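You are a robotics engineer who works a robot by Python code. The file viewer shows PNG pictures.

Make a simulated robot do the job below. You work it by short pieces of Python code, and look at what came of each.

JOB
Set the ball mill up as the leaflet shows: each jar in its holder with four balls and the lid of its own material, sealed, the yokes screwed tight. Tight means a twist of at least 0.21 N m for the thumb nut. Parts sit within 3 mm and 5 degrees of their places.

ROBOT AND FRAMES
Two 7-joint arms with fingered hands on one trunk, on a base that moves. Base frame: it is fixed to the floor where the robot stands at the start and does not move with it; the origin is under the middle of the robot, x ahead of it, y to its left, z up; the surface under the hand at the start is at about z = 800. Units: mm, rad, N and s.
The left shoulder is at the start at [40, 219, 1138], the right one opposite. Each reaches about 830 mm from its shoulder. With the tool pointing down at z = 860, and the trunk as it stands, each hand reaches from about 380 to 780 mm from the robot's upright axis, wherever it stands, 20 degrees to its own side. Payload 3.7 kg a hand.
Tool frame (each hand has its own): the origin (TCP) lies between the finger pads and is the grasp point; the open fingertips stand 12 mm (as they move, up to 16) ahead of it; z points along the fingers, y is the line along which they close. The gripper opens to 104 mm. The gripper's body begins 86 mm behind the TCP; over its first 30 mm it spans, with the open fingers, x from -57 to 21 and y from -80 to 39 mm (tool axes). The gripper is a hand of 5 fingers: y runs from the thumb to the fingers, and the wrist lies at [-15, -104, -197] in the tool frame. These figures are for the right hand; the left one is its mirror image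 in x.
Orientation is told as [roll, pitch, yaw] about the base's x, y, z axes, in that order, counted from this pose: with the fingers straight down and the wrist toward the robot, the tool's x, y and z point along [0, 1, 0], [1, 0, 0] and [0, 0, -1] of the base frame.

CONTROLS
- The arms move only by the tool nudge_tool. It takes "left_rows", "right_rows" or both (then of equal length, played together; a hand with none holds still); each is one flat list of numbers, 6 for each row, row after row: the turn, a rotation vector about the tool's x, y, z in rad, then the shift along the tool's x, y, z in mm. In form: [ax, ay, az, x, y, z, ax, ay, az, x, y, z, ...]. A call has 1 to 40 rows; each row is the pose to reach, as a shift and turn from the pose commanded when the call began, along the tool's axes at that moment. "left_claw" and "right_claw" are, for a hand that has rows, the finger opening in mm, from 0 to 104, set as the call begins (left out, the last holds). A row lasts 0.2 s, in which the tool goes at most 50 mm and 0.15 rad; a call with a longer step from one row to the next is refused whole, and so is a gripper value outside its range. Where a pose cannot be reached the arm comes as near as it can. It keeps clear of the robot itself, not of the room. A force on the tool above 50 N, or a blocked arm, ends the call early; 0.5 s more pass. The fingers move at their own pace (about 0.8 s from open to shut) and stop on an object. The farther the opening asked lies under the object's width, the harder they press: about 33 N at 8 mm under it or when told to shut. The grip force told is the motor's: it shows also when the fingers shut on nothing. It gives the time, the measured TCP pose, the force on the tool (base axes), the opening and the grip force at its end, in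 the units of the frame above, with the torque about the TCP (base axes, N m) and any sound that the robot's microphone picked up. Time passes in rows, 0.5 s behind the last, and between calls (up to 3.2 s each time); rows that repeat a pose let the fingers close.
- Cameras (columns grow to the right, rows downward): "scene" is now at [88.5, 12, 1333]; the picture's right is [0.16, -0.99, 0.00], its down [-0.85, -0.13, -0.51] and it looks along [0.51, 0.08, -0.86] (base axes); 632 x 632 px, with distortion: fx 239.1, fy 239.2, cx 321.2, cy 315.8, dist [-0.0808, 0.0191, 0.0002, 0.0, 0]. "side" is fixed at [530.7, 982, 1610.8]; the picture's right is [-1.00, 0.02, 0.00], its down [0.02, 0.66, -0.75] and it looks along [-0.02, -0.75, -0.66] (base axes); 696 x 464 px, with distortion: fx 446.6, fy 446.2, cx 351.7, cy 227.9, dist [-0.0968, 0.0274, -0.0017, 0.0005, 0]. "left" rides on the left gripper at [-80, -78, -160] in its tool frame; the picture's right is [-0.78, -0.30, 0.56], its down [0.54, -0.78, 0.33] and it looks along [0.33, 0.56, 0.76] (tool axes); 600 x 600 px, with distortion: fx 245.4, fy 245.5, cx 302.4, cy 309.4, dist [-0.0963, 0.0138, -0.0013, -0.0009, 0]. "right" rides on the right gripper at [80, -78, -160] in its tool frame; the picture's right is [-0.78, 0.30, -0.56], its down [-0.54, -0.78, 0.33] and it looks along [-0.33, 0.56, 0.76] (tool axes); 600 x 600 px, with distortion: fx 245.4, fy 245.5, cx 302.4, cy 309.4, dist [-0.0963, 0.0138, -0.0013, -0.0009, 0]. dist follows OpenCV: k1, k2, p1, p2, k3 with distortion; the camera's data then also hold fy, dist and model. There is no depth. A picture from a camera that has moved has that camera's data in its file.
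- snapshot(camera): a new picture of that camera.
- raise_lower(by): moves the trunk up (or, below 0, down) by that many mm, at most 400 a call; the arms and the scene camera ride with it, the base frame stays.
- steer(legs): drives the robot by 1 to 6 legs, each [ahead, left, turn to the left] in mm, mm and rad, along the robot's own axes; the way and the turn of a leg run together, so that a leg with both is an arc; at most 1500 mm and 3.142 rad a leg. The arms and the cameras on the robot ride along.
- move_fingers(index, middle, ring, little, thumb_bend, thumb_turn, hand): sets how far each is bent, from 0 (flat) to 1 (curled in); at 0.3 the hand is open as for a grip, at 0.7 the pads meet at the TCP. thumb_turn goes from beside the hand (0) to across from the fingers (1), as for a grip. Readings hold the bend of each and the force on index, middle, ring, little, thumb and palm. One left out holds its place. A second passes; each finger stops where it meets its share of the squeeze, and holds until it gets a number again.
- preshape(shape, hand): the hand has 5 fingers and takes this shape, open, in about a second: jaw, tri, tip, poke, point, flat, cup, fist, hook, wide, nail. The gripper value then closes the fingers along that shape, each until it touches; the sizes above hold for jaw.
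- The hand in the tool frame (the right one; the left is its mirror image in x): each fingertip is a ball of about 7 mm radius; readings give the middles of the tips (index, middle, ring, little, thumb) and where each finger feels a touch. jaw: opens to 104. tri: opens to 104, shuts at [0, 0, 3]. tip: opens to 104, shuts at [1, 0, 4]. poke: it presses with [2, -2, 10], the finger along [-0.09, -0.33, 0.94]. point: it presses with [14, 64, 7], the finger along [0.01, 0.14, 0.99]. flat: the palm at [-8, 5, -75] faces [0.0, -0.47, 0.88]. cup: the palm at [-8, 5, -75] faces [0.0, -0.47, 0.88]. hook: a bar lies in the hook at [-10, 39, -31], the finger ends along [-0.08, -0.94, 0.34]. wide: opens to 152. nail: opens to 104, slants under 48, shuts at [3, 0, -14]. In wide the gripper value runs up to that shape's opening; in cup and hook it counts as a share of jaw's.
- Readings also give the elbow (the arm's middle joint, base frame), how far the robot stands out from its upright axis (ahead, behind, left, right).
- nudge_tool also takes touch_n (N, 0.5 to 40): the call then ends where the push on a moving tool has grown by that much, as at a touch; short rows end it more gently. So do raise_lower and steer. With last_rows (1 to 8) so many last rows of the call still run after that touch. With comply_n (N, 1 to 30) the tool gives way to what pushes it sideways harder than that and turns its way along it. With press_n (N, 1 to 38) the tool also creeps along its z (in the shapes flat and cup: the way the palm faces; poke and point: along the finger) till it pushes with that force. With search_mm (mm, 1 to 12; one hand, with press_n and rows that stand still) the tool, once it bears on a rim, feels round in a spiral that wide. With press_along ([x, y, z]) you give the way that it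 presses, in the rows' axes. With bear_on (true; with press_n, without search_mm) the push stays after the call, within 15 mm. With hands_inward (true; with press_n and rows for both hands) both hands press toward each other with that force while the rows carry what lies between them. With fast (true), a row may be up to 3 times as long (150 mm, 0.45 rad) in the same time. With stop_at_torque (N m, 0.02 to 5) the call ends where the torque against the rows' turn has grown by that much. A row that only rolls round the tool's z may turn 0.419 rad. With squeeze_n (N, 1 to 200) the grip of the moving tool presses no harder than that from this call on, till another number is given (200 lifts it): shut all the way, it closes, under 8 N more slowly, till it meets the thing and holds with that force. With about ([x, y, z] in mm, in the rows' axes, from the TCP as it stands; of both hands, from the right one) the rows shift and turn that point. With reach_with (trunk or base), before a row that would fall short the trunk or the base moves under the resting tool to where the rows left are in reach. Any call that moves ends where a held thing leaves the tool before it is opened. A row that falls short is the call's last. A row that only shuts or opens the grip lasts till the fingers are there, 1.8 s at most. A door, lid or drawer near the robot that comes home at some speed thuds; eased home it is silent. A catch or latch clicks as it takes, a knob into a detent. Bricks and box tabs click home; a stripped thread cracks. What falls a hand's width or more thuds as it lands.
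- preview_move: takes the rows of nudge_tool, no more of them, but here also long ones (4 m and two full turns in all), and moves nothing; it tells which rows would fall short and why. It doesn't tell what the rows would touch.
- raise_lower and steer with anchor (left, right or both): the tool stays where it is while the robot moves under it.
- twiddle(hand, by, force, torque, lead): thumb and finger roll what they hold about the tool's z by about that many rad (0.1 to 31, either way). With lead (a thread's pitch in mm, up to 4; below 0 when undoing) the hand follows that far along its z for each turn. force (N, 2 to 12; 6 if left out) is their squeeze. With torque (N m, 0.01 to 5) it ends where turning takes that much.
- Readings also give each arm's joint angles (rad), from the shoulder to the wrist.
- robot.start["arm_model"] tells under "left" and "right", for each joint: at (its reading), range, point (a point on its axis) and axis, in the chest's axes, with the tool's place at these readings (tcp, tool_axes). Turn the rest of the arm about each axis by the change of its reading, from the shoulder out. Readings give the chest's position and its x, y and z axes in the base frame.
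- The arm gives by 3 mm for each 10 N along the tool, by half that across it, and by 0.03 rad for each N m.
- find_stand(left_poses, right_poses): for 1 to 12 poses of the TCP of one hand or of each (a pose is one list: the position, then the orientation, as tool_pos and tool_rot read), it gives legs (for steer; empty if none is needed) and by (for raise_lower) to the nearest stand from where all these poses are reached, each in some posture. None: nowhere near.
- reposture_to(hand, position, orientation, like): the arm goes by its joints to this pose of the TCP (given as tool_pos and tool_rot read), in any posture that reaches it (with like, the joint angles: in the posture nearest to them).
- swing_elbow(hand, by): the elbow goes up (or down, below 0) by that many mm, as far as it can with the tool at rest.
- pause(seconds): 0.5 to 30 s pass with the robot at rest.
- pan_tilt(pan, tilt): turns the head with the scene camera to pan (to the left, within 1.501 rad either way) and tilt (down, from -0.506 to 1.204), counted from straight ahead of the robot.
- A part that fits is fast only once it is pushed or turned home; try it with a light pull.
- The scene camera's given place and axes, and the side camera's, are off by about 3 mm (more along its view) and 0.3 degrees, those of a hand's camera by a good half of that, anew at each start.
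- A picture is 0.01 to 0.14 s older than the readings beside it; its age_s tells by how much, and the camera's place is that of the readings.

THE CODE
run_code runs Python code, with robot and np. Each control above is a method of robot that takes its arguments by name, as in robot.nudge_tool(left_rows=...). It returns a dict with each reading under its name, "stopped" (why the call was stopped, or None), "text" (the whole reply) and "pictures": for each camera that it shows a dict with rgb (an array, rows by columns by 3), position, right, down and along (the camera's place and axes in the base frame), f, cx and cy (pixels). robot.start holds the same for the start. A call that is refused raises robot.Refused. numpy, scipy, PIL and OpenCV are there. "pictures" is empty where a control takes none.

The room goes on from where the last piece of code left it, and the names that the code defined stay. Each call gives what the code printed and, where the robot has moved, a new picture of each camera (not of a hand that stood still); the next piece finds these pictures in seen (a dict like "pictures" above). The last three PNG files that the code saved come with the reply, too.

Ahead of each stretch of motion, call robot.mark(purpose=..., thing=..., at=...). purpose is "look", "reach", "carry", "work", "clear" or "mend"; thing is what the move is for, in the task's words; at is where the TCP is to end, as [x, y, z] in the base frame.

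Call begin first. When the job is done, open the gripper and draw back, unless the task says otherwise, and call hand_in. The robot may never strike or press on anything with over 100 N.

Request:
begin()

```text
The code runs in /workdir/runs/start0.
time_s: 0.0
left_tool_pos: [358.2, 287.3, 1204.2]
left_tool_rot: [-0.001, 0.0, 0.001]
left_wrist_force: [-0.4, 0.3, 0.3]
left_torque: [0.0, -0.03, 0.0]
left_width: 103.7
left_gripper_force: 0.0
left_shape: jaw
left_bend: [0.3, 0.3, 0.3, 0.3, 0.3, 0.97]
left_finger forces: [0.0, 0.0, 0.0, 0.0, 0.1, 0.0]
left_fingertips: [[-5.2, 57.4, 3.7], [11.2, 58.9, 4.0], [27.3, 59.9, -0.2], [42.5, 57.1, -18.7], [0.6, -59.0, 1.8]]
left_joint angles: [0.098, 2.124, 0.6, 2.059, 1.979, -1.34, 0.749]
left_elbow: [39.2, 482.0, 1314.1]
right_tool_pos: [456.0, -65.1, 1203.4]
right_tool_rot: [0.0, 0.001, 0.001]
right_wrist_force: [0.6, 0.3, 0.4]
right_torque: [0.01, -0.01, -0.01]
right_width: 103.5
right_gripper_force: 0.3
right_shape: jaw
right_bend: [0.3, 0.3, 0.3, 0.3, 0.3, 0.97]
right_finger forces: [0.0, 0.0, 0.0, 0.0, 0.0, 0.0]
right_fingertips: [[6.4, 57.7, 2.8], [-11.4, 58.3, 3.8], [-28.2, 58.4, -0.5], [-43.4, 57.2, -18.6], [-0.2, -58.2, 1.7]]
right_joint angles: [2.002, 0.44, -1.21, 1.712, 1.41, -1.859, 1.213]
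right_elbow: [304.2, -338.4, 1266.4]
trunk travel left (down, up): [-375.0, 96.0]
robot x, y, heading: [0.3, 1.6, 0.004]
stands out: [532.0, 360.0, 563.0, 407.0]
chest position: [1.1, 0.5, 1137.7]
chest axes: [[1.0, 0.0, -0.0011], [0.0, 1.0, -0.0011], [0.0011, 0.0011, 1.0]]
head pan, tilt: [0.157, 1.03]
at 0 s; pictures: scene, right, left, side
```

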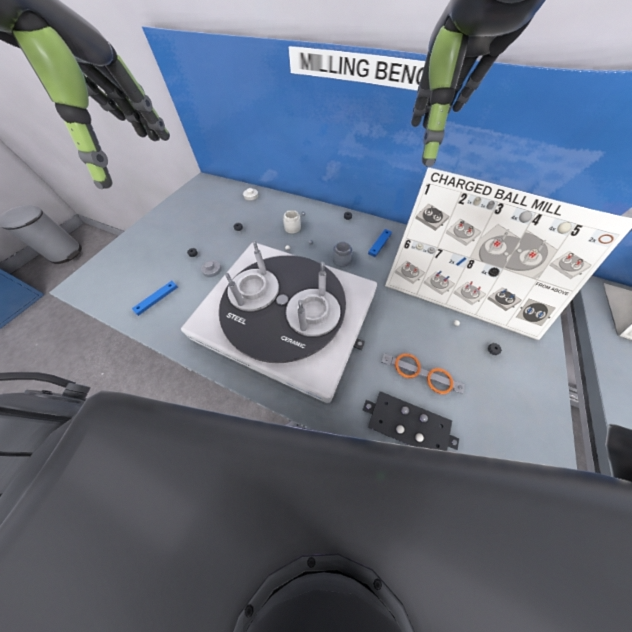

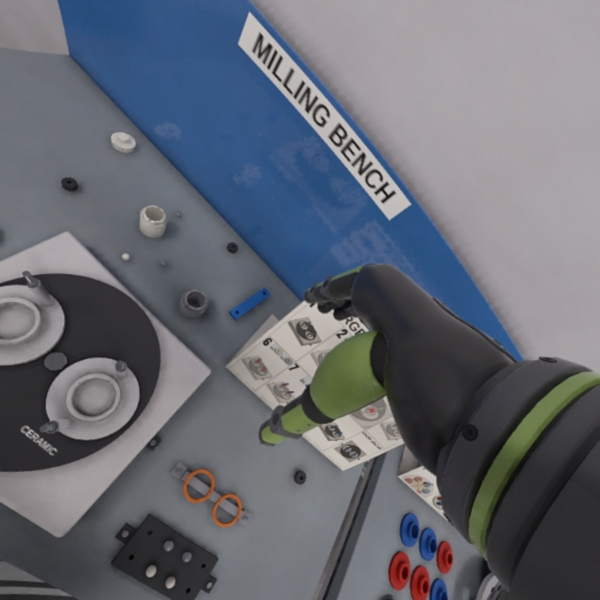

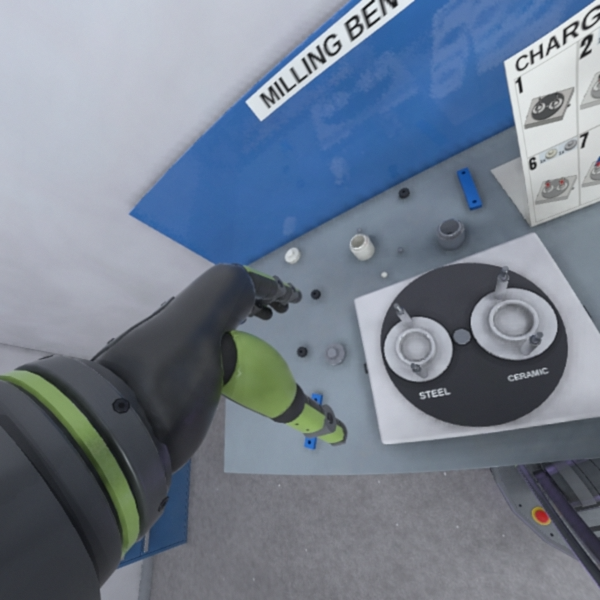

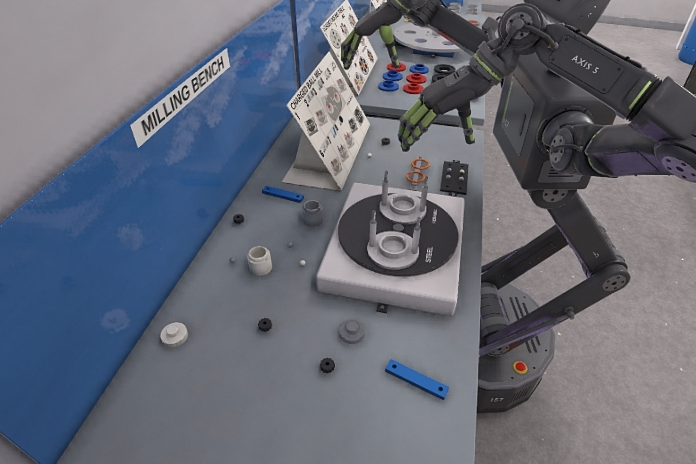

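```python
import cv2, os
from PIL import Image
print(robot.start.keys())
for k,v in robot.start['pictures'].items():
    print(k,{a:(b if a!='rgb' else b.shape) for a,b in v.items()})
def crop(img,box,s,name):
    x0,y0,x1,y1=box
    c=cv2.resize(img[y0:y1,x0:x1],None,fx=s,fy=s,interpolation=cv2.INTER_CUBIC)
    Image.fromarray(c).save(name)
P=robot.start['pictures']
crop(P['scene']['rgb'],(380,160,632,350),5,'a.png')
crop(P['scene']['rgb'],(120,170,400,410),4,'b.png')
crop(P['scene']['rgb'],(340,300,520,460),6,'c.png')
print(robot.start['arm_model'])
print(os.getcwd())
```

```text
dict_keys(['stopped', 'text', 'time_s', 'left_tool_pos', 'left_tool_rot', 'left_wrist_force', 'left_torque', 'left_width', 'left_gripper_force', 'left_shape', 'left_bend', 'left_finger forces', 'left_fingertips', 'left_joint angles', 'left_elbow', 'right_tool_pos', 'right_tool_rot', 'right_wrist_force', 'right_torque', 'right_width', 'right_gripper_force', 'right_shape', 'right_bend', 'right_finger forces', 'right_fingertips', 'right_joint angles', 'right_elbow', 'trunk travel left (down, up)', 'robot x, y, heading', 'stands out', 'chest position', 'chest axes', 'head pan, tilt', 'pictures', 'arm_model'])
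scene {'position': array([  88.5,   12. , 1333. ]), 'right': array([ 1.563e-01, -9.877e-01,  9.000e-04]), 'down': array([-0.8471, -0.1345, -0.5142]), 'along': array([ 0.508 ,  0.0796, -0.8577]), 'f': 239.1, 'cx': 321.2, 'cy': 315.8, 'fy': 239.2, 'dist': array([-0.0808,  0.0191,  0.0002,  0.    ,  0.    ]), 'model': 'radial', 'age_s': 0.099, 'rgb': (632, 632, 3)}
right {'position': array([ 379. ,   14.3, 1363.1]), 'right': array([ 0.2966, -0.7758,  0.557 ]), 'down': array([-0.7769, -0.5351, -0.3317]), 'along': array([ 0.5554, -0.3344, -0.7614]), 'f': 245.4, 'cx': 302.4, 'cy': 309.4, 'fy': 245.5, 'dist': array([-0.0963,  0.0138, -0.0013, -0.0009,  0.    ]), 'model': 'radial', 'age_s': 0.087, 'rgb': (600, 600, 3)}
left {'position': array([ 282.1,  207.8, 1365.4]), 'right': array([-0.296 , -0.777 , -0.5556]), 'down': array([-0.7777,  0.5337, -0.332 ]), 'along': array([ 0.5545,  0.3338, -0.7623]), 'f': 245.4, 'cx': 302.4, 'cy': 309.4, 'fy': 245.5, 'dist': array([-0.0963,  0.0138, -0.0013, -0.0009,  0.    ]), 'model': 'radial', 'age_s': 0.102, 'rgb': (600, 600, 3)}
side {'position': array([ 530.7,  982. , 1610.8]), 'right': array([-0.9997,  0.0234,  0.    ]), 'down': array([ 0.0155,  0.6617, -0.7496]), 'along': array([-0.0175, -0.7494, -0.6619]), 'f': 446.6, 'cx': 351.7, 'cy': 227.9, 'fy': 446.2, 'dist': array([-0.0968,  0.0274, -0.0017,  0.0005,  0.    ]), 'model': 'radial', 'age_s': 0.106, 'rgb': (464, 696, 3)}
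{'left': {'at': [0.09739, 2.12494, 0.60022, 2.05931, 1.97903, -1.33971, 0.74857], 'range': [[-1.15192, 2.96706], [-0.40143, 2.56563], [-2.56563, 2.56563], [0.03491, 2.51327], [-2.86234, 2.86234], [-2.00713, 2.00713], [-3.00197, 3.00197]], 'point': [[38.8, 149.4, 0.8], [38.8, 217.9, 0.9], [33.8, 298.8, 50.8], [37.8, 481.5, 178.4], [110.5, 431.7, 216.1], [251.4, 300.0, 265.3], [284.6, 300.0, 221.4]], 'axis': [[0.0, -1.0, -0.0011], [0.9952, -0.0001, 0.0983], [0.0517, -0.8498, -0.5245], [0.631, 0.4349, -0.6424], [-0.7078, 0.6618, -0.2472], [-0.542, -0.7331, -0.4108], [-0.6032, -0.0011, 0.7976]], 'slides': [False, False, False, False, False, False, False], 'tcp': [356.2, 285.2, 68.2], 'tool_axes': [[-0.0012, 1.0, 0.0004], [1.0, 0.0012, 0.0017], [0.0017, 0.0004, -1.0]]}, 'right': {'at': [2.00102, 0.4407, -1.20934, 1.71199, 1.40935, -1.85965, 1.21248], 'range': [[-1.15192, 2.96706], [-0.40143, 2.56563], [-2.56563, 2.56563], [0.03491, 2.51327], [-2.86234, 2.86234], [-2.00713, 2.00713], [-3.00197, 3.00197]], 'point': [[38.8, -151.8, 0.5], [38.8, -220.4, 0.4], [116.9, -261.0, 36.3], [303.7, -338.9, 130.0], [329.6, -260.9, 179.2], [348.9, -82.2, 265.0], [382.0, -82.2, 221.1]], 'axis': [[0.0, -1.0, -0.0011], [0.4181, 0.001, -0.9084], [0.8216, -0.427, 0.3777], [-0.5281, -0.3207, 0.7863], [0.0968, 0.8972, 0.4309], [0.7478, -0.3513, 0.5634], [0.6021, 0.0011, -0.7984]], 'slides': [False, False, False, False, False, False, False], 'tcp': [453.4, -67.0, 67.8], 'tool_axes': [[-0.0001, 1.0, 0.0013], [1.0, 0.0001, 0.0003], [0.0003, 0.0013, -1.0]]}}
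/workdir/runs/start0
at 0 s; pictures: a.png, b.png, c.png
```

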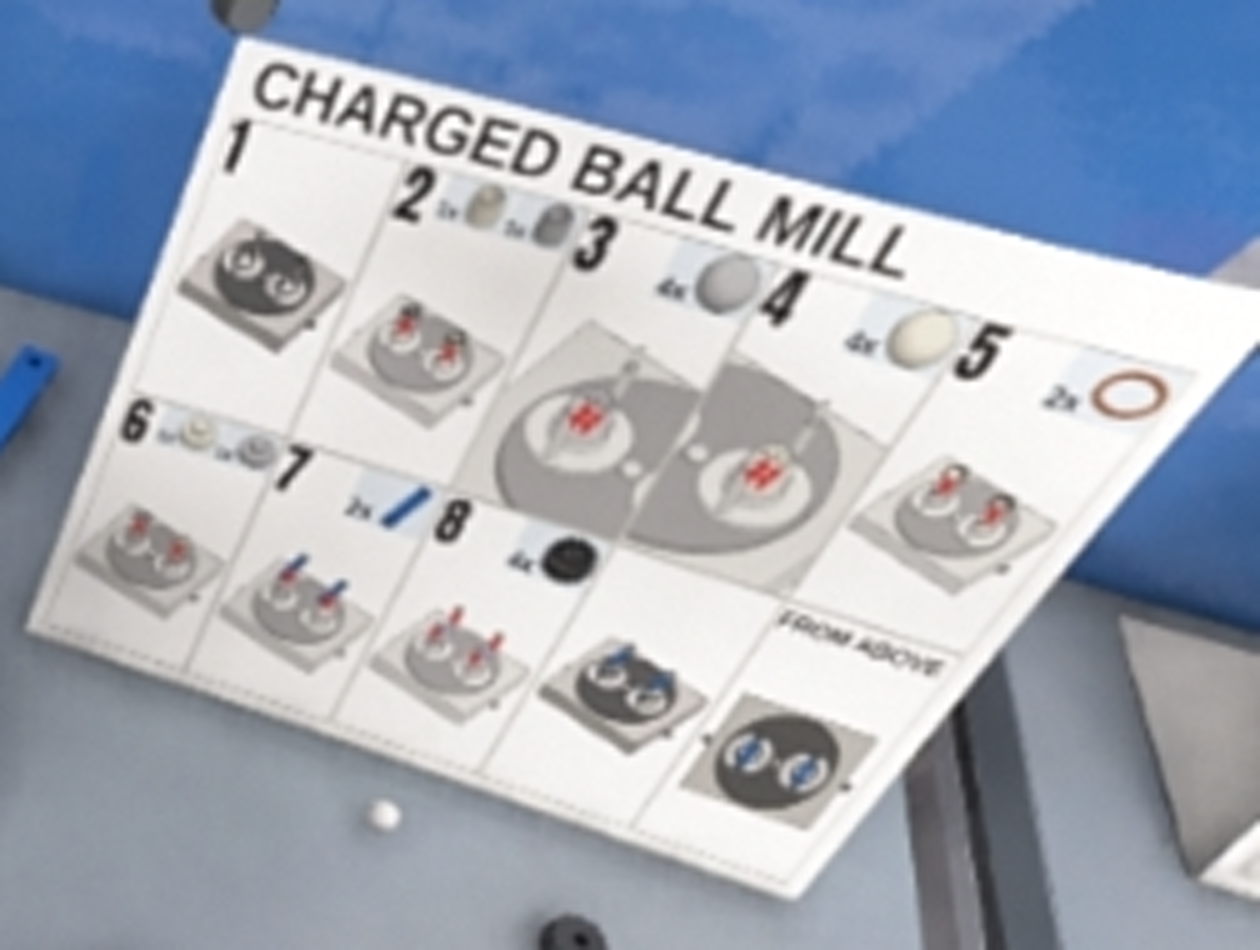

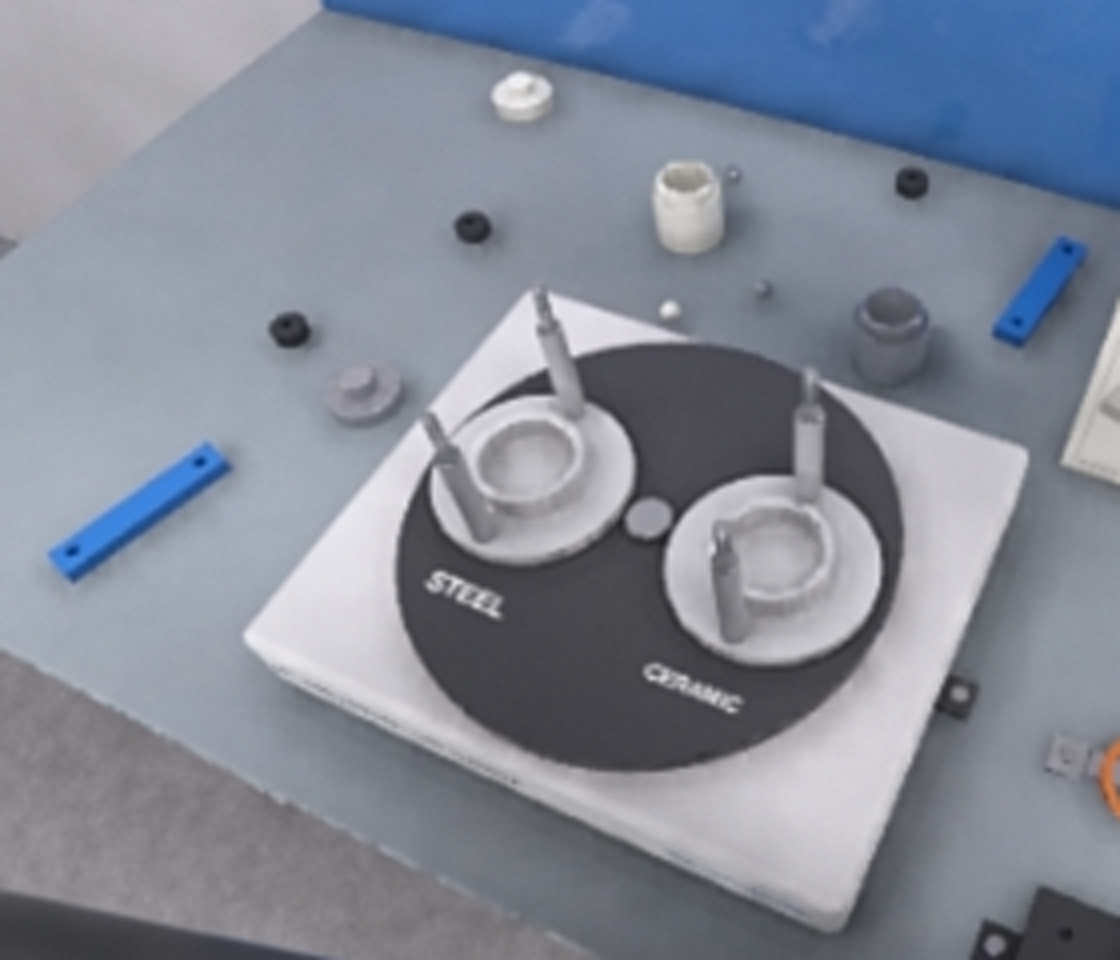

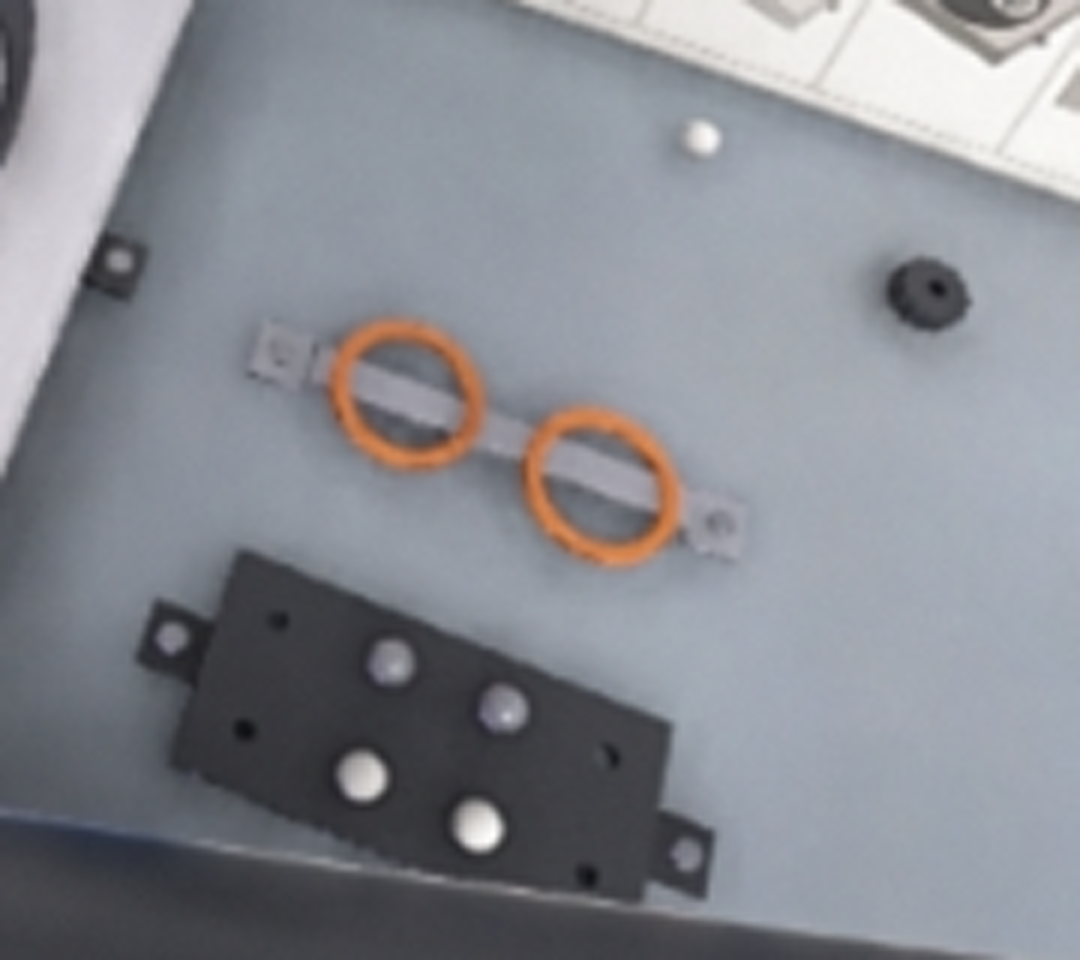

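```python
from scipy.spatial.transform import Rotation as Rot
from scipy.optimize import least_squares
def snap(cam,n=1):
    ims=[]
    for i in range(n):
        r=robot.snapshot(camera=cam)
        p=r['pictures'][cam]
        ims.append(p['rgb'].astype(np.float32))
    p=dict(p); p['rgb']=np.clip(np.mean(ims,0)+0.5,0,255).astype(np.uint8); p['rgbf']=np.mean(ims,0)
    return p
def camR(c):
    R=np.array([c['right'],c['down'],c['along']],float)
    u,s,vt=np.linalg.svd(R); return u@vt
def Kmat(c): return np.array([[c['f'],0,c['cx']],[0,c['fy'],c['cy']],[0,0,1.]])
def proj(c,X):
    X=np.atleast_2d(np.array(X,float))
    Xc=(X-c['position'])@camR(c).T
    uv,_=cv2.projectPoints(Xc.reshape(-1,1,3),np.zeros(3),np.zeros(3),Kmat(c),np.array(c['dist'],float))
    return uv.reshape(-1,2)
def ray(c,uv):
    uv=np.atleast_2d(np.array(uv,float))
    n=cv2.undistortPointsIter(uv.reshape(-1,1,2),Kmat(c),np.array(c['dist'],float),None,None,(cv2.TERM_CRITERIA_COUNT|cv2.TERM_CRITERIA_EPS,50,1e-9)).reshape(-1,2)
    d=np.c_[n,np.ones(len(n))]@camR(c)
    return d/np.linalg.norm(d,axis=1,keepdims=True)
def onz(c,uv,z):
    d=ray(c,uv); t=(z-c['position'][2])/d[:,2]
    return (c['position']+d*t[:,None]).squeeze()
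def tri(obs):
    A=np.zeros((3,3));b=np.zeros(3)
    for c,uv in obs:
        d=ray(c,uv)[0];M=np.eye(3)-np.outer(d,d);A+=M;b+=M@c['position']
    X=np.linalg.solve(A,b)
    r=least_squares(lambda X:np.concatenate([proj(c,X)[0]-uv for c,uv in obs]),X)
    return r.x,np.round(r.fun,1)
def zoom(c,box,s,name,grid=10,pts=None,gain=1.0,gamma=1.0):
    x0,y0,x1,y1=[int(v) for v in box]
    img=c['rgb']; x0=max(x0,0);y0=max(y0,0);x1=min(x1,img.shape[1]);y1=min(y1,img.shape[0])
    im=cv2.resize(img[y0:y1,x0:x1],None,fx=s,fy=s,interpolation=cv2.INTER_CUBIC)
    if gain!=1 or gamma!=1: im=np.clip(255*(im/255.)**gamma*gain,0,255).astype(np.uint8)
    im=np.ascontiguousarray(im)
    if grid:
        for x in range((x0//grid+1)*grid,x1,grid):
            X=int((x-x0+.5)*s); cv2.line(im,(X,0),(X,8),(255,255,0),1); cv2.putText(im,str(x),(X-12,20),0,0.4,(255,255,0),1)
        for y in range((y0//grid+1)*grid,y1,grid):
            Y=int((y-y0+.5)*s); cv2.line(im,(0,Y),(8,Y),(255,255,0),1); cv2.putText(im,str(y),(10,Y+4),0,0.4,(255,255,0),1)
    if pts is not None:
        for u,v in pts:
            cv2.circle(im,(int((u-x0+.5)*s),int((v-y0+.5)*s)),1,(255,0,0),-1)
    if name: Image.fromarray(im).save(name)
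    return im
S0={k:snap(k,8) for k in ['scene','left','right','side']}
zoom(S0['side'],(140,170,480,410),4,'a.png',20)
zoom(S0['left'],(270,150,600,460),4,'b.png',20)
zoom(S0['right'],(0,110,320,600),3,'c.png',20)
```

```text
at 0 s; pictures: a.png, b.png, c.png
```

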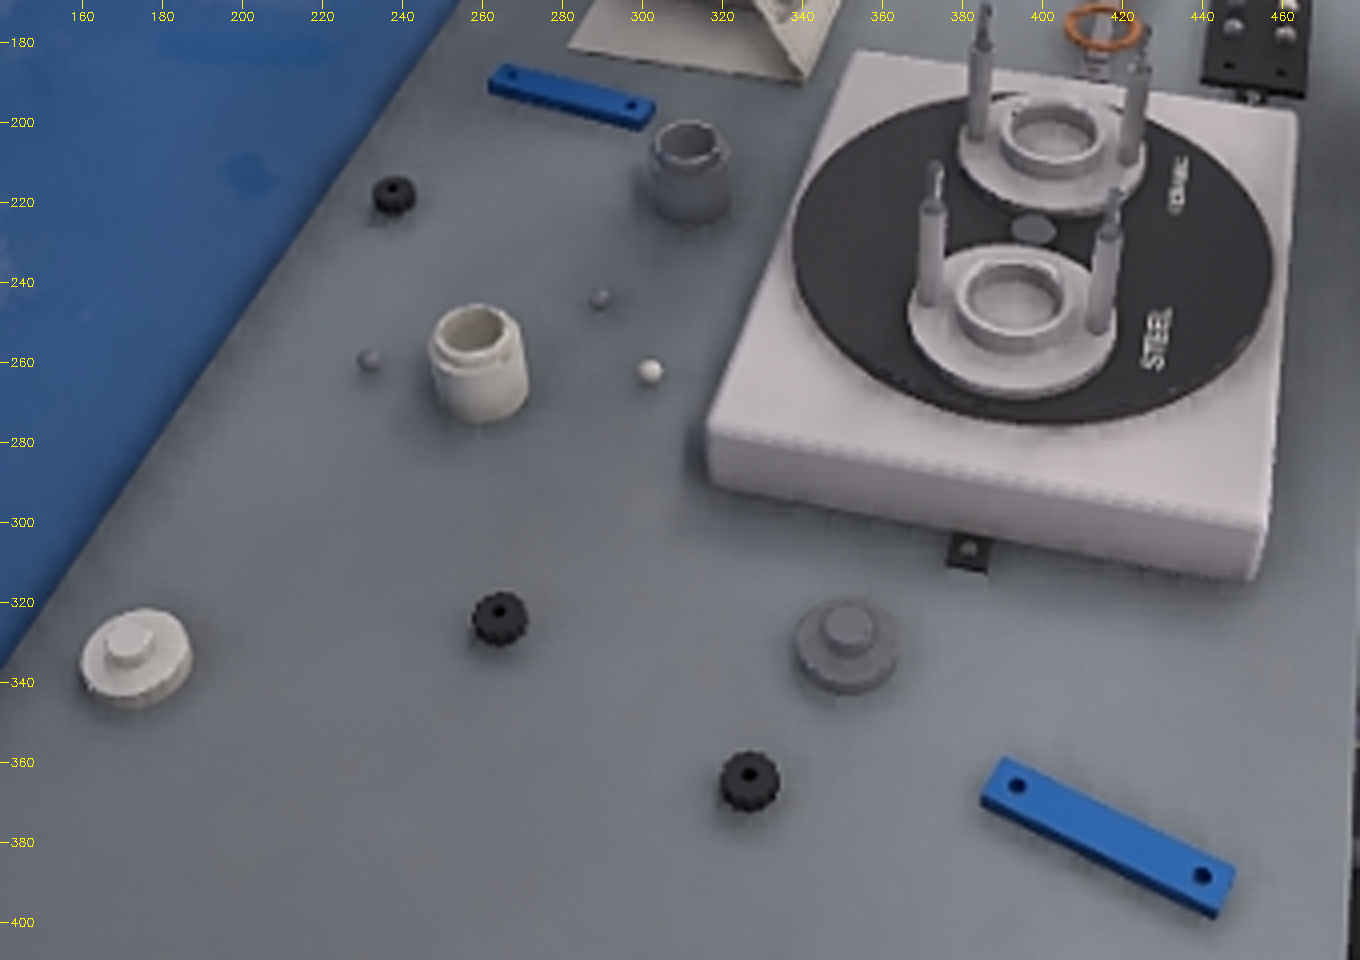

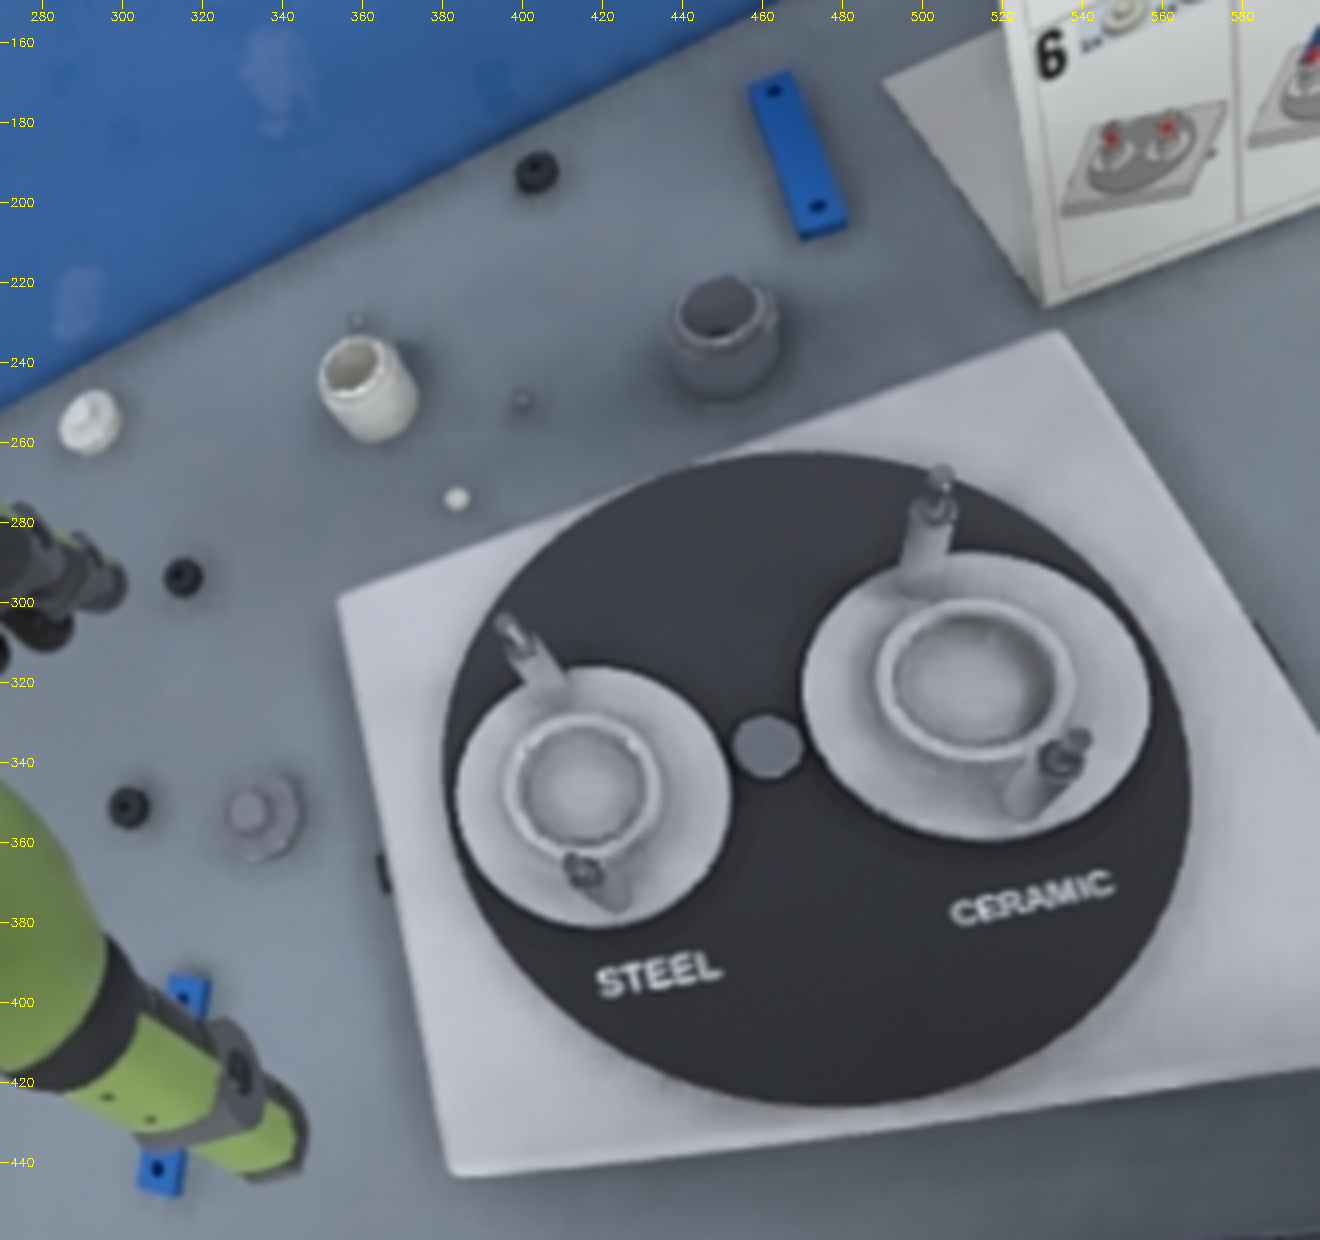

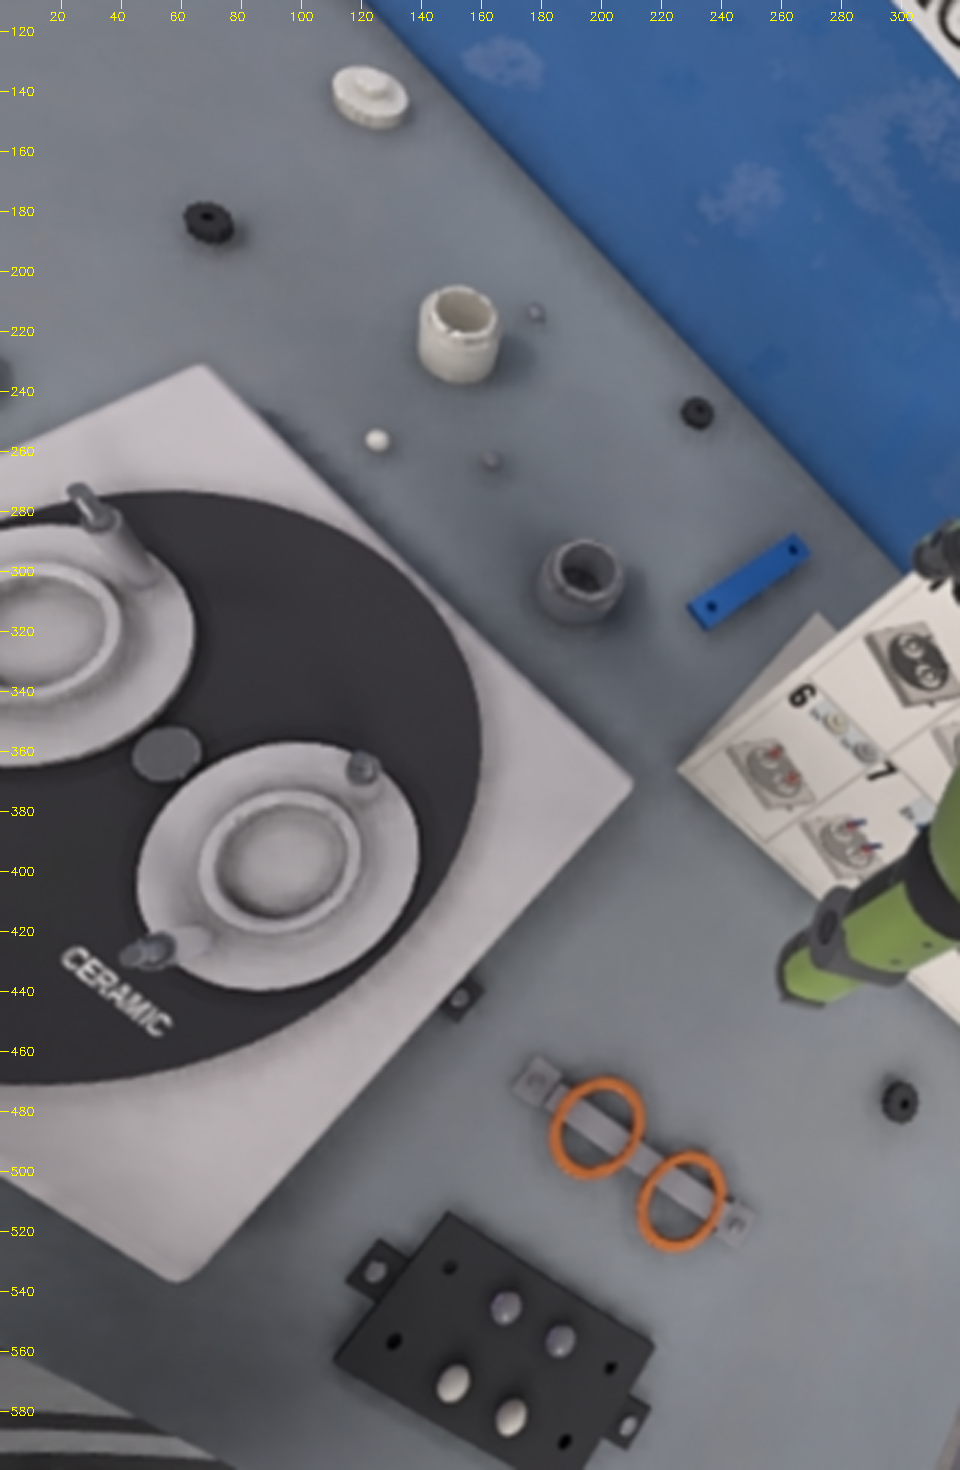

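```python
def Z(x0,y0,s): return lambda X,Y:np.array([x0+(X+.5)/s-.5,y0+(Y+.5)/s-.5])
sd=Z(140,170,4);lf=Z(270,150,4);rt=Z(0,110,3);sc=Z(120,170,4);sc2=Z(340,300,6)
O={
'nutA':dict(side=sd(394,188),left=lf(535,166),scene=sc(912,176)),
'nutB':dict(side=sd(499,611),left=lf(180,574),right=rt(207,216),scene=sc(471,221)),
'nutC':dict(side=sd(749,775),left=lf(122,806),scene=sc(286,322)),
'nutD':dict(right=rt(905,1104),scene=sc2(937,288)),
'y1a':dict(side=sd(511,75),left=lf(774,91),right=rt(794,549),scene=sc(1067,249)),
'y1b':dict(side=sd(631,105),left=lf(818,206),right=rt(711,607),scene=sc(1017,322)),
'y2a':dict(side=sd(1017,785),left=lf(183,998),scene=sc(199,463)),
'y2b':dict(side=sd(1203,876),left=lf(157,1169),scene=sc(72,551)),
's1':dict(side=sd(370,360),left=lf(358,320),right=rt(535,312),scene=sc(733,174)),
's2':dict(side=sd(600,298),left=lf(522,401),right=rt(490,460),scene=sc(763,289)),
'c1':dict(side=sd(650,372),left=lf(457,499),right=rt(377,440),scene=sc(670,309)),
'hub':dict(side=sd(1034,229),left=lf(768,746),right=rt(166,754),scene=sc(648,518)),
'jarC':dict(side=sd(471,329),left=lf(351,366),right=rt(462,311),scene=sc(686,178)),
'jarS':dict(side=sd(687,141),left=lf(718,305),right=rt(586,568),scene=sc(891,305)),
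'lidC':dict(side=sd(128,638),right=rt(372,84),scene=sc(521,82)),
'lidS':dict(side=sd(848,625),left=lf(247,812),scene=sc(356,378)),
'holS':dict(side=sd(1010,297),left=lf(582,785),scene=sc(526,458)),
'holC':dict(side=sd(1052,131),left=lf(974,678),right=rt(280,861),scene=sc(775,548)),
'pSb':dict(side=sd(935,167),left=lf(506,625),right=rt(78,494),scene=sc(540,293)),
'pSf':dict(side=sd(1117,192),left=lf(575,864),scene=sc(430,418)),
'pCb':dict(side=sd(986,7),left=lf(941,477),right=rt(364,767),scene=sc(810,374)),
'pCf':dict(side=sd(1147,30),left=lf(1079,739),right=rt(132,954),scene=sc(721,530)),
's3':dict(right=rt(506,1307),scene=sc2(391,661)),
's4':dict(right=rt(560,1341),scene=sc2(504,708)),
'c3':dict(right=rt(453,1383),scene=sc2(362,775)),
'c4':dict(right=rt(511,1417),scene=sc2(478,825)),
'r1':dict(right=rt(597,1127),scene=sc2(408,394)),
'r2':dict(right=rt(682,1201),scene=sc2(602,486)),
'th1':dict(right=rt(450,1267),scene=sc2(279,620)),
'th2':dict(right=rt(394,1341),scene=sc2(245,729)),
'th3':dict(right=rt(611,1367),scene=sc2(610,755)),
'th4':dict(right=rt(565,1441),scene=sc2(588,875)),
'tab':dict(right=rt(460,998),scene=sc2(119,260)),
}
for k,o in O.items():
    X,res=tri([(S0[c],uv) for c,uv in o.items()])
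    print(k,np.round(X,1),res)
zoom(S0['side'],(340,120,480,220),9,'a.png',10)
zoom(S0['scene'],(390,170,630,340),5,'b.png',20)
```

```text
nutA [822.   32.  815.8] [ 0.8  1.1 -0.2 -0.4  0.7 -0.9]
nutB [704.9 392.6 816.9] [ 1.1  0.8  0.1 -0.2  0.4 -0.4  0.5 -0.8]
nutC [568.  496.8 818.8] [ 0.6  0.4  0.3 -0.4  0.2 -0.8]
nutD [ 375.8 -378.6  810.8] [-0.7 -0.2  0.6 -0.1]
y1a [ 756.3 -104.4  809.5] [ 1.1  1.4 -0.3 -0.4 -0.  -0.1  0.9 -0.9]
y1b [662.6 -65.2 809.5] [ 1.2  1.4 -0.  -0.2  0.3 -0.3  0.6 -1. ]
y2a [432.8 502.5 813.2] [ 0.9  0.5  0.3 -0.1  0.6 -1.3]
y2b [347.4 555.8 813.9] [ 0.9  0.3  0.4 -0.3  0.3 -1. ]
s1 [812.2 189.9 806.5] [ 1.   1.  -0.1 -0.3  0.4 -0.3  0.5 -0.8]
s2 [669.5 136.7 806.8] [ 1.3  1.2 -0.1 -0.4  0.3 -0.3  0.5 -0.8]
c1 [633.6 204.1 807.6] [ 1.1  0.8  0.2 -0.3  0.2 -0.6  0.6 -0.5]
hub [392.6 151.4 874.6] [ 1.2  1.   0.4 -0.5 -0.4 -0.4  0.9 -0.7]
jarC [737.8 211.5 853.2] [ 1.3  1.3  0.2 -0.4  0.6 -0.5  0.2 -0.9]
jarS [614.4  31.4 854. ] [ 1.3  0.8 -0.2  0.3  0.6 -0.6  0.7 -0.6]
lidC [903.3 413.3 821.8] [ 1.1  1.   0.9 -0.8  0.6 -0.8]
lidS [515.4 411.2 825.2] [ 1.   0.7  0.3 -0.5  0.4 -1.1]
holS [414.2 229.2 890.6] [ 1.9  1.1 -0.1 -0.6  0.9 -1.1]
holC [372.2  73.9 891.6] [ 1.9  0.8  0.1 -0.2  0.4 -0.4  0.  -0.6]
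pSb [461.1 216.2 977.9] [ 1.5  1.5  1.  -0.2  0.2 -0.6  0.1 -1.3]
pSf [364.1 241.4 980.7] [ 1.   1.   0.4 -0.4  0.  -0.9]
pCb [420.8  59.9 977.6] [ 1.   1.5  1.3 -0.7 -1.  -1.7  1.2  0.2]
pCf [323.6  86.6 978.1] [ 1.1  1.4  0.2 -0.1 -0.1  0.1  0.6 -1.2]
s3 [ 198.9 -150.5  809. ] [-0.5 -0.2  0.6  0. ]
s4 [ 188.4 -189.7  808.9] [-0.4 -0.2  0.5 -0. ]
c3 [ 159.8 -140.4  809.3] [-0.5 -0.2  0.6  0. ]
c4 [ 149.3 -179.8  808.9] [-0.5 -0.2  0.6  0. ]
r1 [ 300.7 -158.7  805.1] [-0.3 -0.1  0.4  0. ]
r2 [ 274.8 -232.6  804.9] [-0.5 -0.2  0.6 -0. ]
th1 [ 209.  -112.2  802.3] [-0.4 -0.2  0.6  0. ]
th2 [ 170.1 -101.7  802.5] [-0.5 -0.3  0.7  0. ]
th3 [ 178.7 -228.9  803.1] [-0.5 -0.2  0.6 -0. ]
th4 [ 139.2 -219.2  801.8] [-0.5 -0.2  0.5 -0. ]
tab [341.4 -44.3 802.8] [-0.5 -0.3  0.8  0.1]
at 0 s; pictures: a.png, b.png
```

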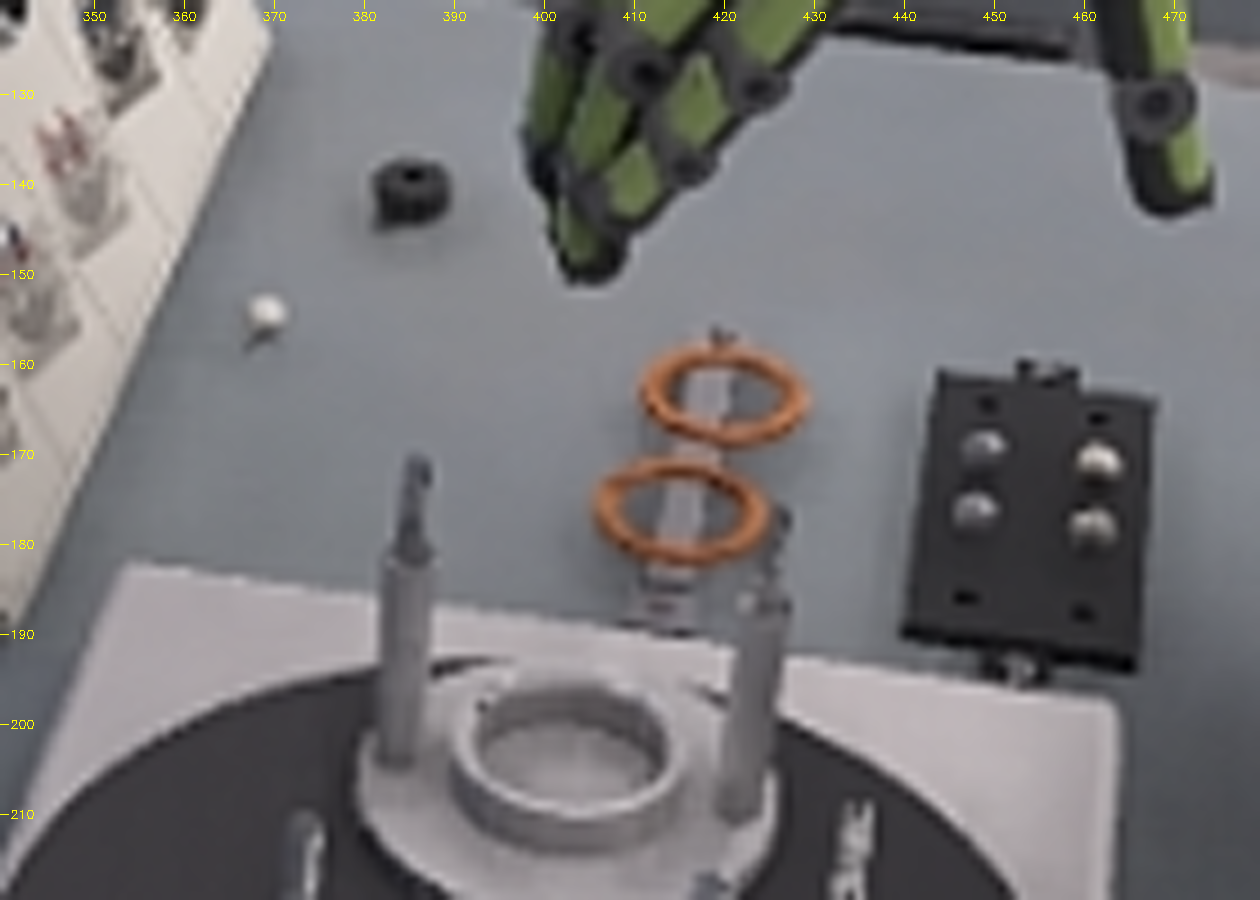

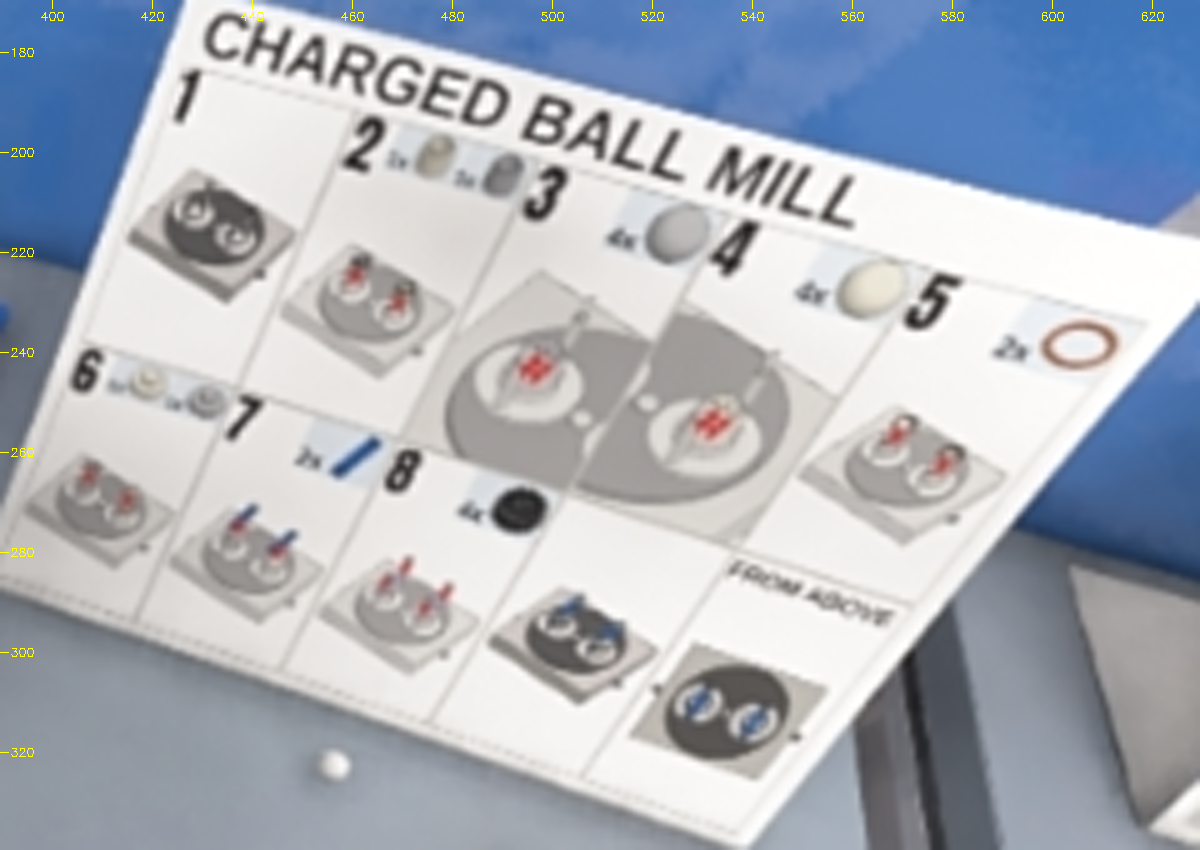

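```python
sd2=Z(340,120,9); sc3=Z(390,170,5)
O['nutD']['side']=sd2(412,174)
O['c2']=dict(side=sd2(267,313),scene=sc3(334,765))
O['s3']['side']=sd2(975,510);O['s4']['side']=sd2(984,447);O['c3']['side']=sd2(1093,526);O['c4']['side']=sd2(1099,462)
O['r1']['side']=sd2(682,513);O['r2']['side']=sd2(724,395)
O['th1']['side']=sd2(966,597);O['th2']['side']=sd2(1084,613);O['th3']['side']=sd2(988,403);O['th4']['side']=sd2(1098,417)
def adj(c,p):
    c=dict(c);R=camR(c)
    R2=Rot.from_rotvec(p[3:]).as_matrix()@R   # in camera frame
    c['position']=c['position']+R.T@p[:3]
    c['right'],c['down'],c['along']=R2
    return c
cams=['scene','side','left','right']
names=list(O)
X0=np.array([tri([(S0[c],uv) for c,uv in O[k].items()])[0] for k in names])
sig={'scene':[2,2,4,.004,.004,.004],'side':[2,2,4,.004,.004,.004],'left':[1.2,1.2,2,.0025,.0025,.0025],'right':[1.2,1.2,2,.0025,.0025,.0025]}
def f(x):
    C={c:adj(S0[c],x[6*i:6*i+6]) for i,c in enumerate(cams)}
    X=x[24:].reshape(-1,3);r=[]
    for k,Xk in zip(names,X):
        w=0.6 if k[0]=='p' or k[:3] in('jar','lid','hol') else 0.25
        for c,uv in O[k].items(): r+=list((proj(C[c],Xk)[0]-uv)/w)
    for i,c in enumerate(cams): r+=list(x[6*i:6*i+6]/sig[c])
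    d=dict(zip(names,X))
    for grp in (['nutA','nutB','nutC','nutD'],['y1a','y1b','y2a','y2b'],['s1','s2','c1','c2']):
        zz=np.array([d[k][2] for k in grp]); r+=list((zz-zz.mean())/0.5)
    return np.array(r)
r=least_squares(f,np.r_[np.zeros(24),X0.ravel()],x_scale=np.r_[np.tile([1,1,1,.002,.002,.002],4),np.ones(X0.size)])
CP={c:r.x[6*i:6*i+6] for i,c in enumerate(cams)}
for c in cams: print(c,np.round(CP[c][:3],1),np.round(np.degrees(CP[c][3:]),2))
W=dict(zip(names,r.x[24:].reshape(-1,3)))
A0={c:adj(S0[c],CP[c]) for c in cams}
for k in names: print(k,np.round(W[k],1),np.round(np.concatenate([proj(A0[c],W[k])[0]-uv for c,uv in O[k].items()]),1))
print(np.linalg.norm(W['y1a']-W['y1b']),np.linalg.norm(W['y2a']-W['y2b']),np.linalg.norm(W['pSb']-W['pSf']),np.linalg.norm(W['pCb']-W['pCf']),np.linalg.norm(W['holS']-W['holC']))
```

```text
scene [ 0.2 -0.3 -0.9] [-0.14 -0.1   0.1 ]
side [-0.4  0.8  1.6] [ 0.08 -0.24 -0.08]
left [ 0.7  0.5 -0.4] [0.   0.   0.13]
right [ 0.2 -0.7 -1. ] [ 0.06  0.04 -0.02]
nutA [818.4  33.  817.9] [-0.1 -0.1 -0.   0.1  0.1  0.1]
nutB [703.3 392.9 817.7] [ 0.  -0.  -0.1 -0.   0.   0.1 -0.1 -0. ]
nutC [566.5 497.1 818. ] [-0.1  0.   0.1 -0.1 -0.2  0.2]
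nutD [ 375.  -375.3  817.5] [-0.1  0.   0.1 -0.2  0.2 -0.1]
y1a [ 753.4 -103.1  812.2] [-0.1  0.1 -0.1 -0.1 -0.3  0.2  0.2 -0.1]
y1b [660.3 -64.1 812. ] [ 0.   0.   0.1  0.1  0.1 -0.  -0.1 -0.2]
y2a [431.7 503.  812. ] [ 0.   0.   0.   0.2  0.2 -0.3]
y2b [346.3 556.5 812.2] [-0.   0.   0.1 -0.1 -0.1  0. ]
s1 [809.5 190.3 808.3] [ 0.  -0.1 -0.1 -0.   0.  -0.  -0.   0. ]
s2 [667.7 137.1 808.3] [ 0.2  0.  -0.2 -0.1  0.1  0.1 -0.1 -0.1]
c1 [632.2 204.5 808.4] [-0.1 -0.1 -0.   0.  -0.  -0.1 -0.   0.3]
hub [391.9 151.8 875.1] [-0.2 -0.  -0.1 -0.  -0.2  0.   0.2  0.1]
jarC [735.7 211.8 854.5] [ 0.2  0.2  0.1 -0.1  0.2 -0.1 -0.3 -0.1]
jarS [612.8  31.9 855.6] [ 0.1 -0.5 -0.2  0.6  0.4 -0.2  0.1  0.2]
lidC [900.4 413.3 823. ] [ 0.3  0.2  0.3 -0.4  0.1  0.1]
lidS [514.1 411.4 824.7] [ 0.1  0.1  0.1 -0.1 -0.1 -0.1]
holS [413.3 229.2 890.3] [ 0.6  0.1 -0.3 -0.2  0.5 -0.1]
holC [371.5  74.2 892.4] [ 0.5 -0.4 -0.2  0.2  0.6 -0.  -0.6  0.1]
pSb [460.4 216.6 978.5] [ 0.2  0.4  0.4  0.   0.2  0.  -0.5 -0.6]
pSf [363.4 241.3 980.4] [-0.3 -0.1  0.1 -0.1 -0.3  0.1]
pCb [420.1  60.2 978.7] [-0.4  0.2  1.  -0.4 -0.9 -1.2  0.6  0.9]
pCf [323.1  86.9 979.1] [-0.3 -0.  -0.3  0.4  0.3  0.5 -0.1 -0.5]
s3 [ 199.5 -149.3  814.5] [-0.   0.1  0.1 -0.1  0.1  0.1]
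s4 [ 189.  -188.3  814.3] [ 0.1  0.1 -0.1 -0.1  0.   0.1]
c3 [ 160.6 -139.3  814.6] [ 0.   0.1  0.  -0.1  0.   0.1]
c4 [ 150.1 -178.4  814.3] [-0.   0.1  0.  -0.1 -0.1  0.1]
r1 [ 300.5 -157.6  809.7] [ 0.1  0.1 -0.2  0.1 -0.1 -0.1]
r2 [ 274.8 -231.2  809.6] [-0.  -0.1 -0.   0.1  0.  -0.1]
th1 [ 209.2 -111.4  806.4] [ 0.  -0.1 -0.1  0.1 -0.1 -0.2]
th2 [ 170.6 -100.9  806.8] [-0.  -0.1 -0.   0.1  0.  -0.1]
th3 [ 179.2 -227.5  807.7] [ 0.  -0.  -0.1  0.1 -0.1 -0.1]
th4 [ 140.2 -217.7  807.1] [ 0.1  0.  -0.1 -0.1  0.1  0. ]
tab [341.  -43.8 807.8] [-0.1 -0.1  0.2  0. ]
c2 [ 436.6 -289.7  808.5] [-0.1  0.2  0.1  0. ]
100.87535262450166 100.75720166586792 100.1967144281054 100.60726536674997 160.55724116905802
at 0 s; pictures: none, as the robot has not moved
```

```python
def ortho(c,ctr,half=40,s=5,yaw=0,grid=10,gamma=1.0,gain=1.0,circles=(),norm=False):
    # image up = +x (rotated by yaw), image left = +y
    n=int(2*half*s)
    a=(np.arange(n)+.5)/s-half
    U,V=np.meshgrid(a,a)
    ex=np.array([np.cos(yaw),np.sin(yaw),0]);ey=np.array([-np.sin(yaw),np.cos(yaw),0])
    X=np.array(ctr,float)+(-V[...,None])*ex+(-U[...,None])*ey
    uv=proj(c,X.reshape(-1,3)).reshape(n,n,2).astype(np.float32)
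    im=cv2.remap(c['rgb'],uv[...,0],uv[...,1],cv2.INTER_CUBIC)
    if norm:
        lo,hi=np.percentile(im,0.3),np.percentile(im,99.7); im=np.clip((im-lo)/(hi-lo)*255,0,255).astype(np.uint8)
    im=np.clip(255*(im/255.)**gamma*gain,0,255).astype(np.uint8)
    im=np.ascontiguousarray(im)
    if grid:
        for g in np.arange(-(half//grid)*grid,half+1,grid):
            for h in np.arange(-(half//grid)*grid,half+1,grid):
                p=(int((g+half)*s),int((h+half)*s))
                cv2.circle(im,p,2 if g==0 and h==0 else 1,(255,0,0) if g==0 or h==0 else (255,255,0),-1)
    for r_ in circles:
        for t in np.linspace(0,2*np.pi,36,endpoint=False):
            cv2.circle(im,(int((half+r_*np.cos(t))*s),int((half+r_*np.sin(t))*s)),1,(0,255,0),-1)
    return im
def save(rows,name):
    if not isinstance(rows[0],list): rows=[rows]
    rr=[]
    for r_ in rows:
        h=max(i.shape[0] for i in r_)
        rr.append(np.hstack([np.pad(i,((0,h-i.shape[0]),(0,2),(0,0))) for i in r_]))
    w=max(i.shape[1] for i in rr)
    Image.fromarray(np.vstack([np.pad(i,((0,2),(0,w-i.shape[1]),(0,0))) for i in rr])).save(name)
save([[ortho(A0[c],W[k],40,4.5,norm=True) for c in cams] for k in ['jarC','jarS','holC']],'a.png')
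save([[ortho(A0[c],W[k],40,4.5,norm=True) for c in cams] for k in ['lidS','lidC','r1']],'b.png')
save([[ortho(A0[c],W[k],20,9,norm=True,grid=5) for c in cams] for k in ['nutB','c1','y2a']],'c.png')
```

```text
code5:12: RuntimeWarning: invalid value encountered in divide
  lo,hi=np.percentile(im,0.3),np.percentile(im,99.7); im=np.clip((im-lo)/(hi-lo)*255,0,255).astype(np.uint8)
code5:12: RuntimeWarning: invalid value encountered in cast
  lo,hi=np.percentile(im,0.3),np.percentile(im,99.7); im=np.clip((im-lo)/(hi-lo)*255,0,255).astype(np.uint8)
at 0 s; pictures: a.png, b.png, c.png
```

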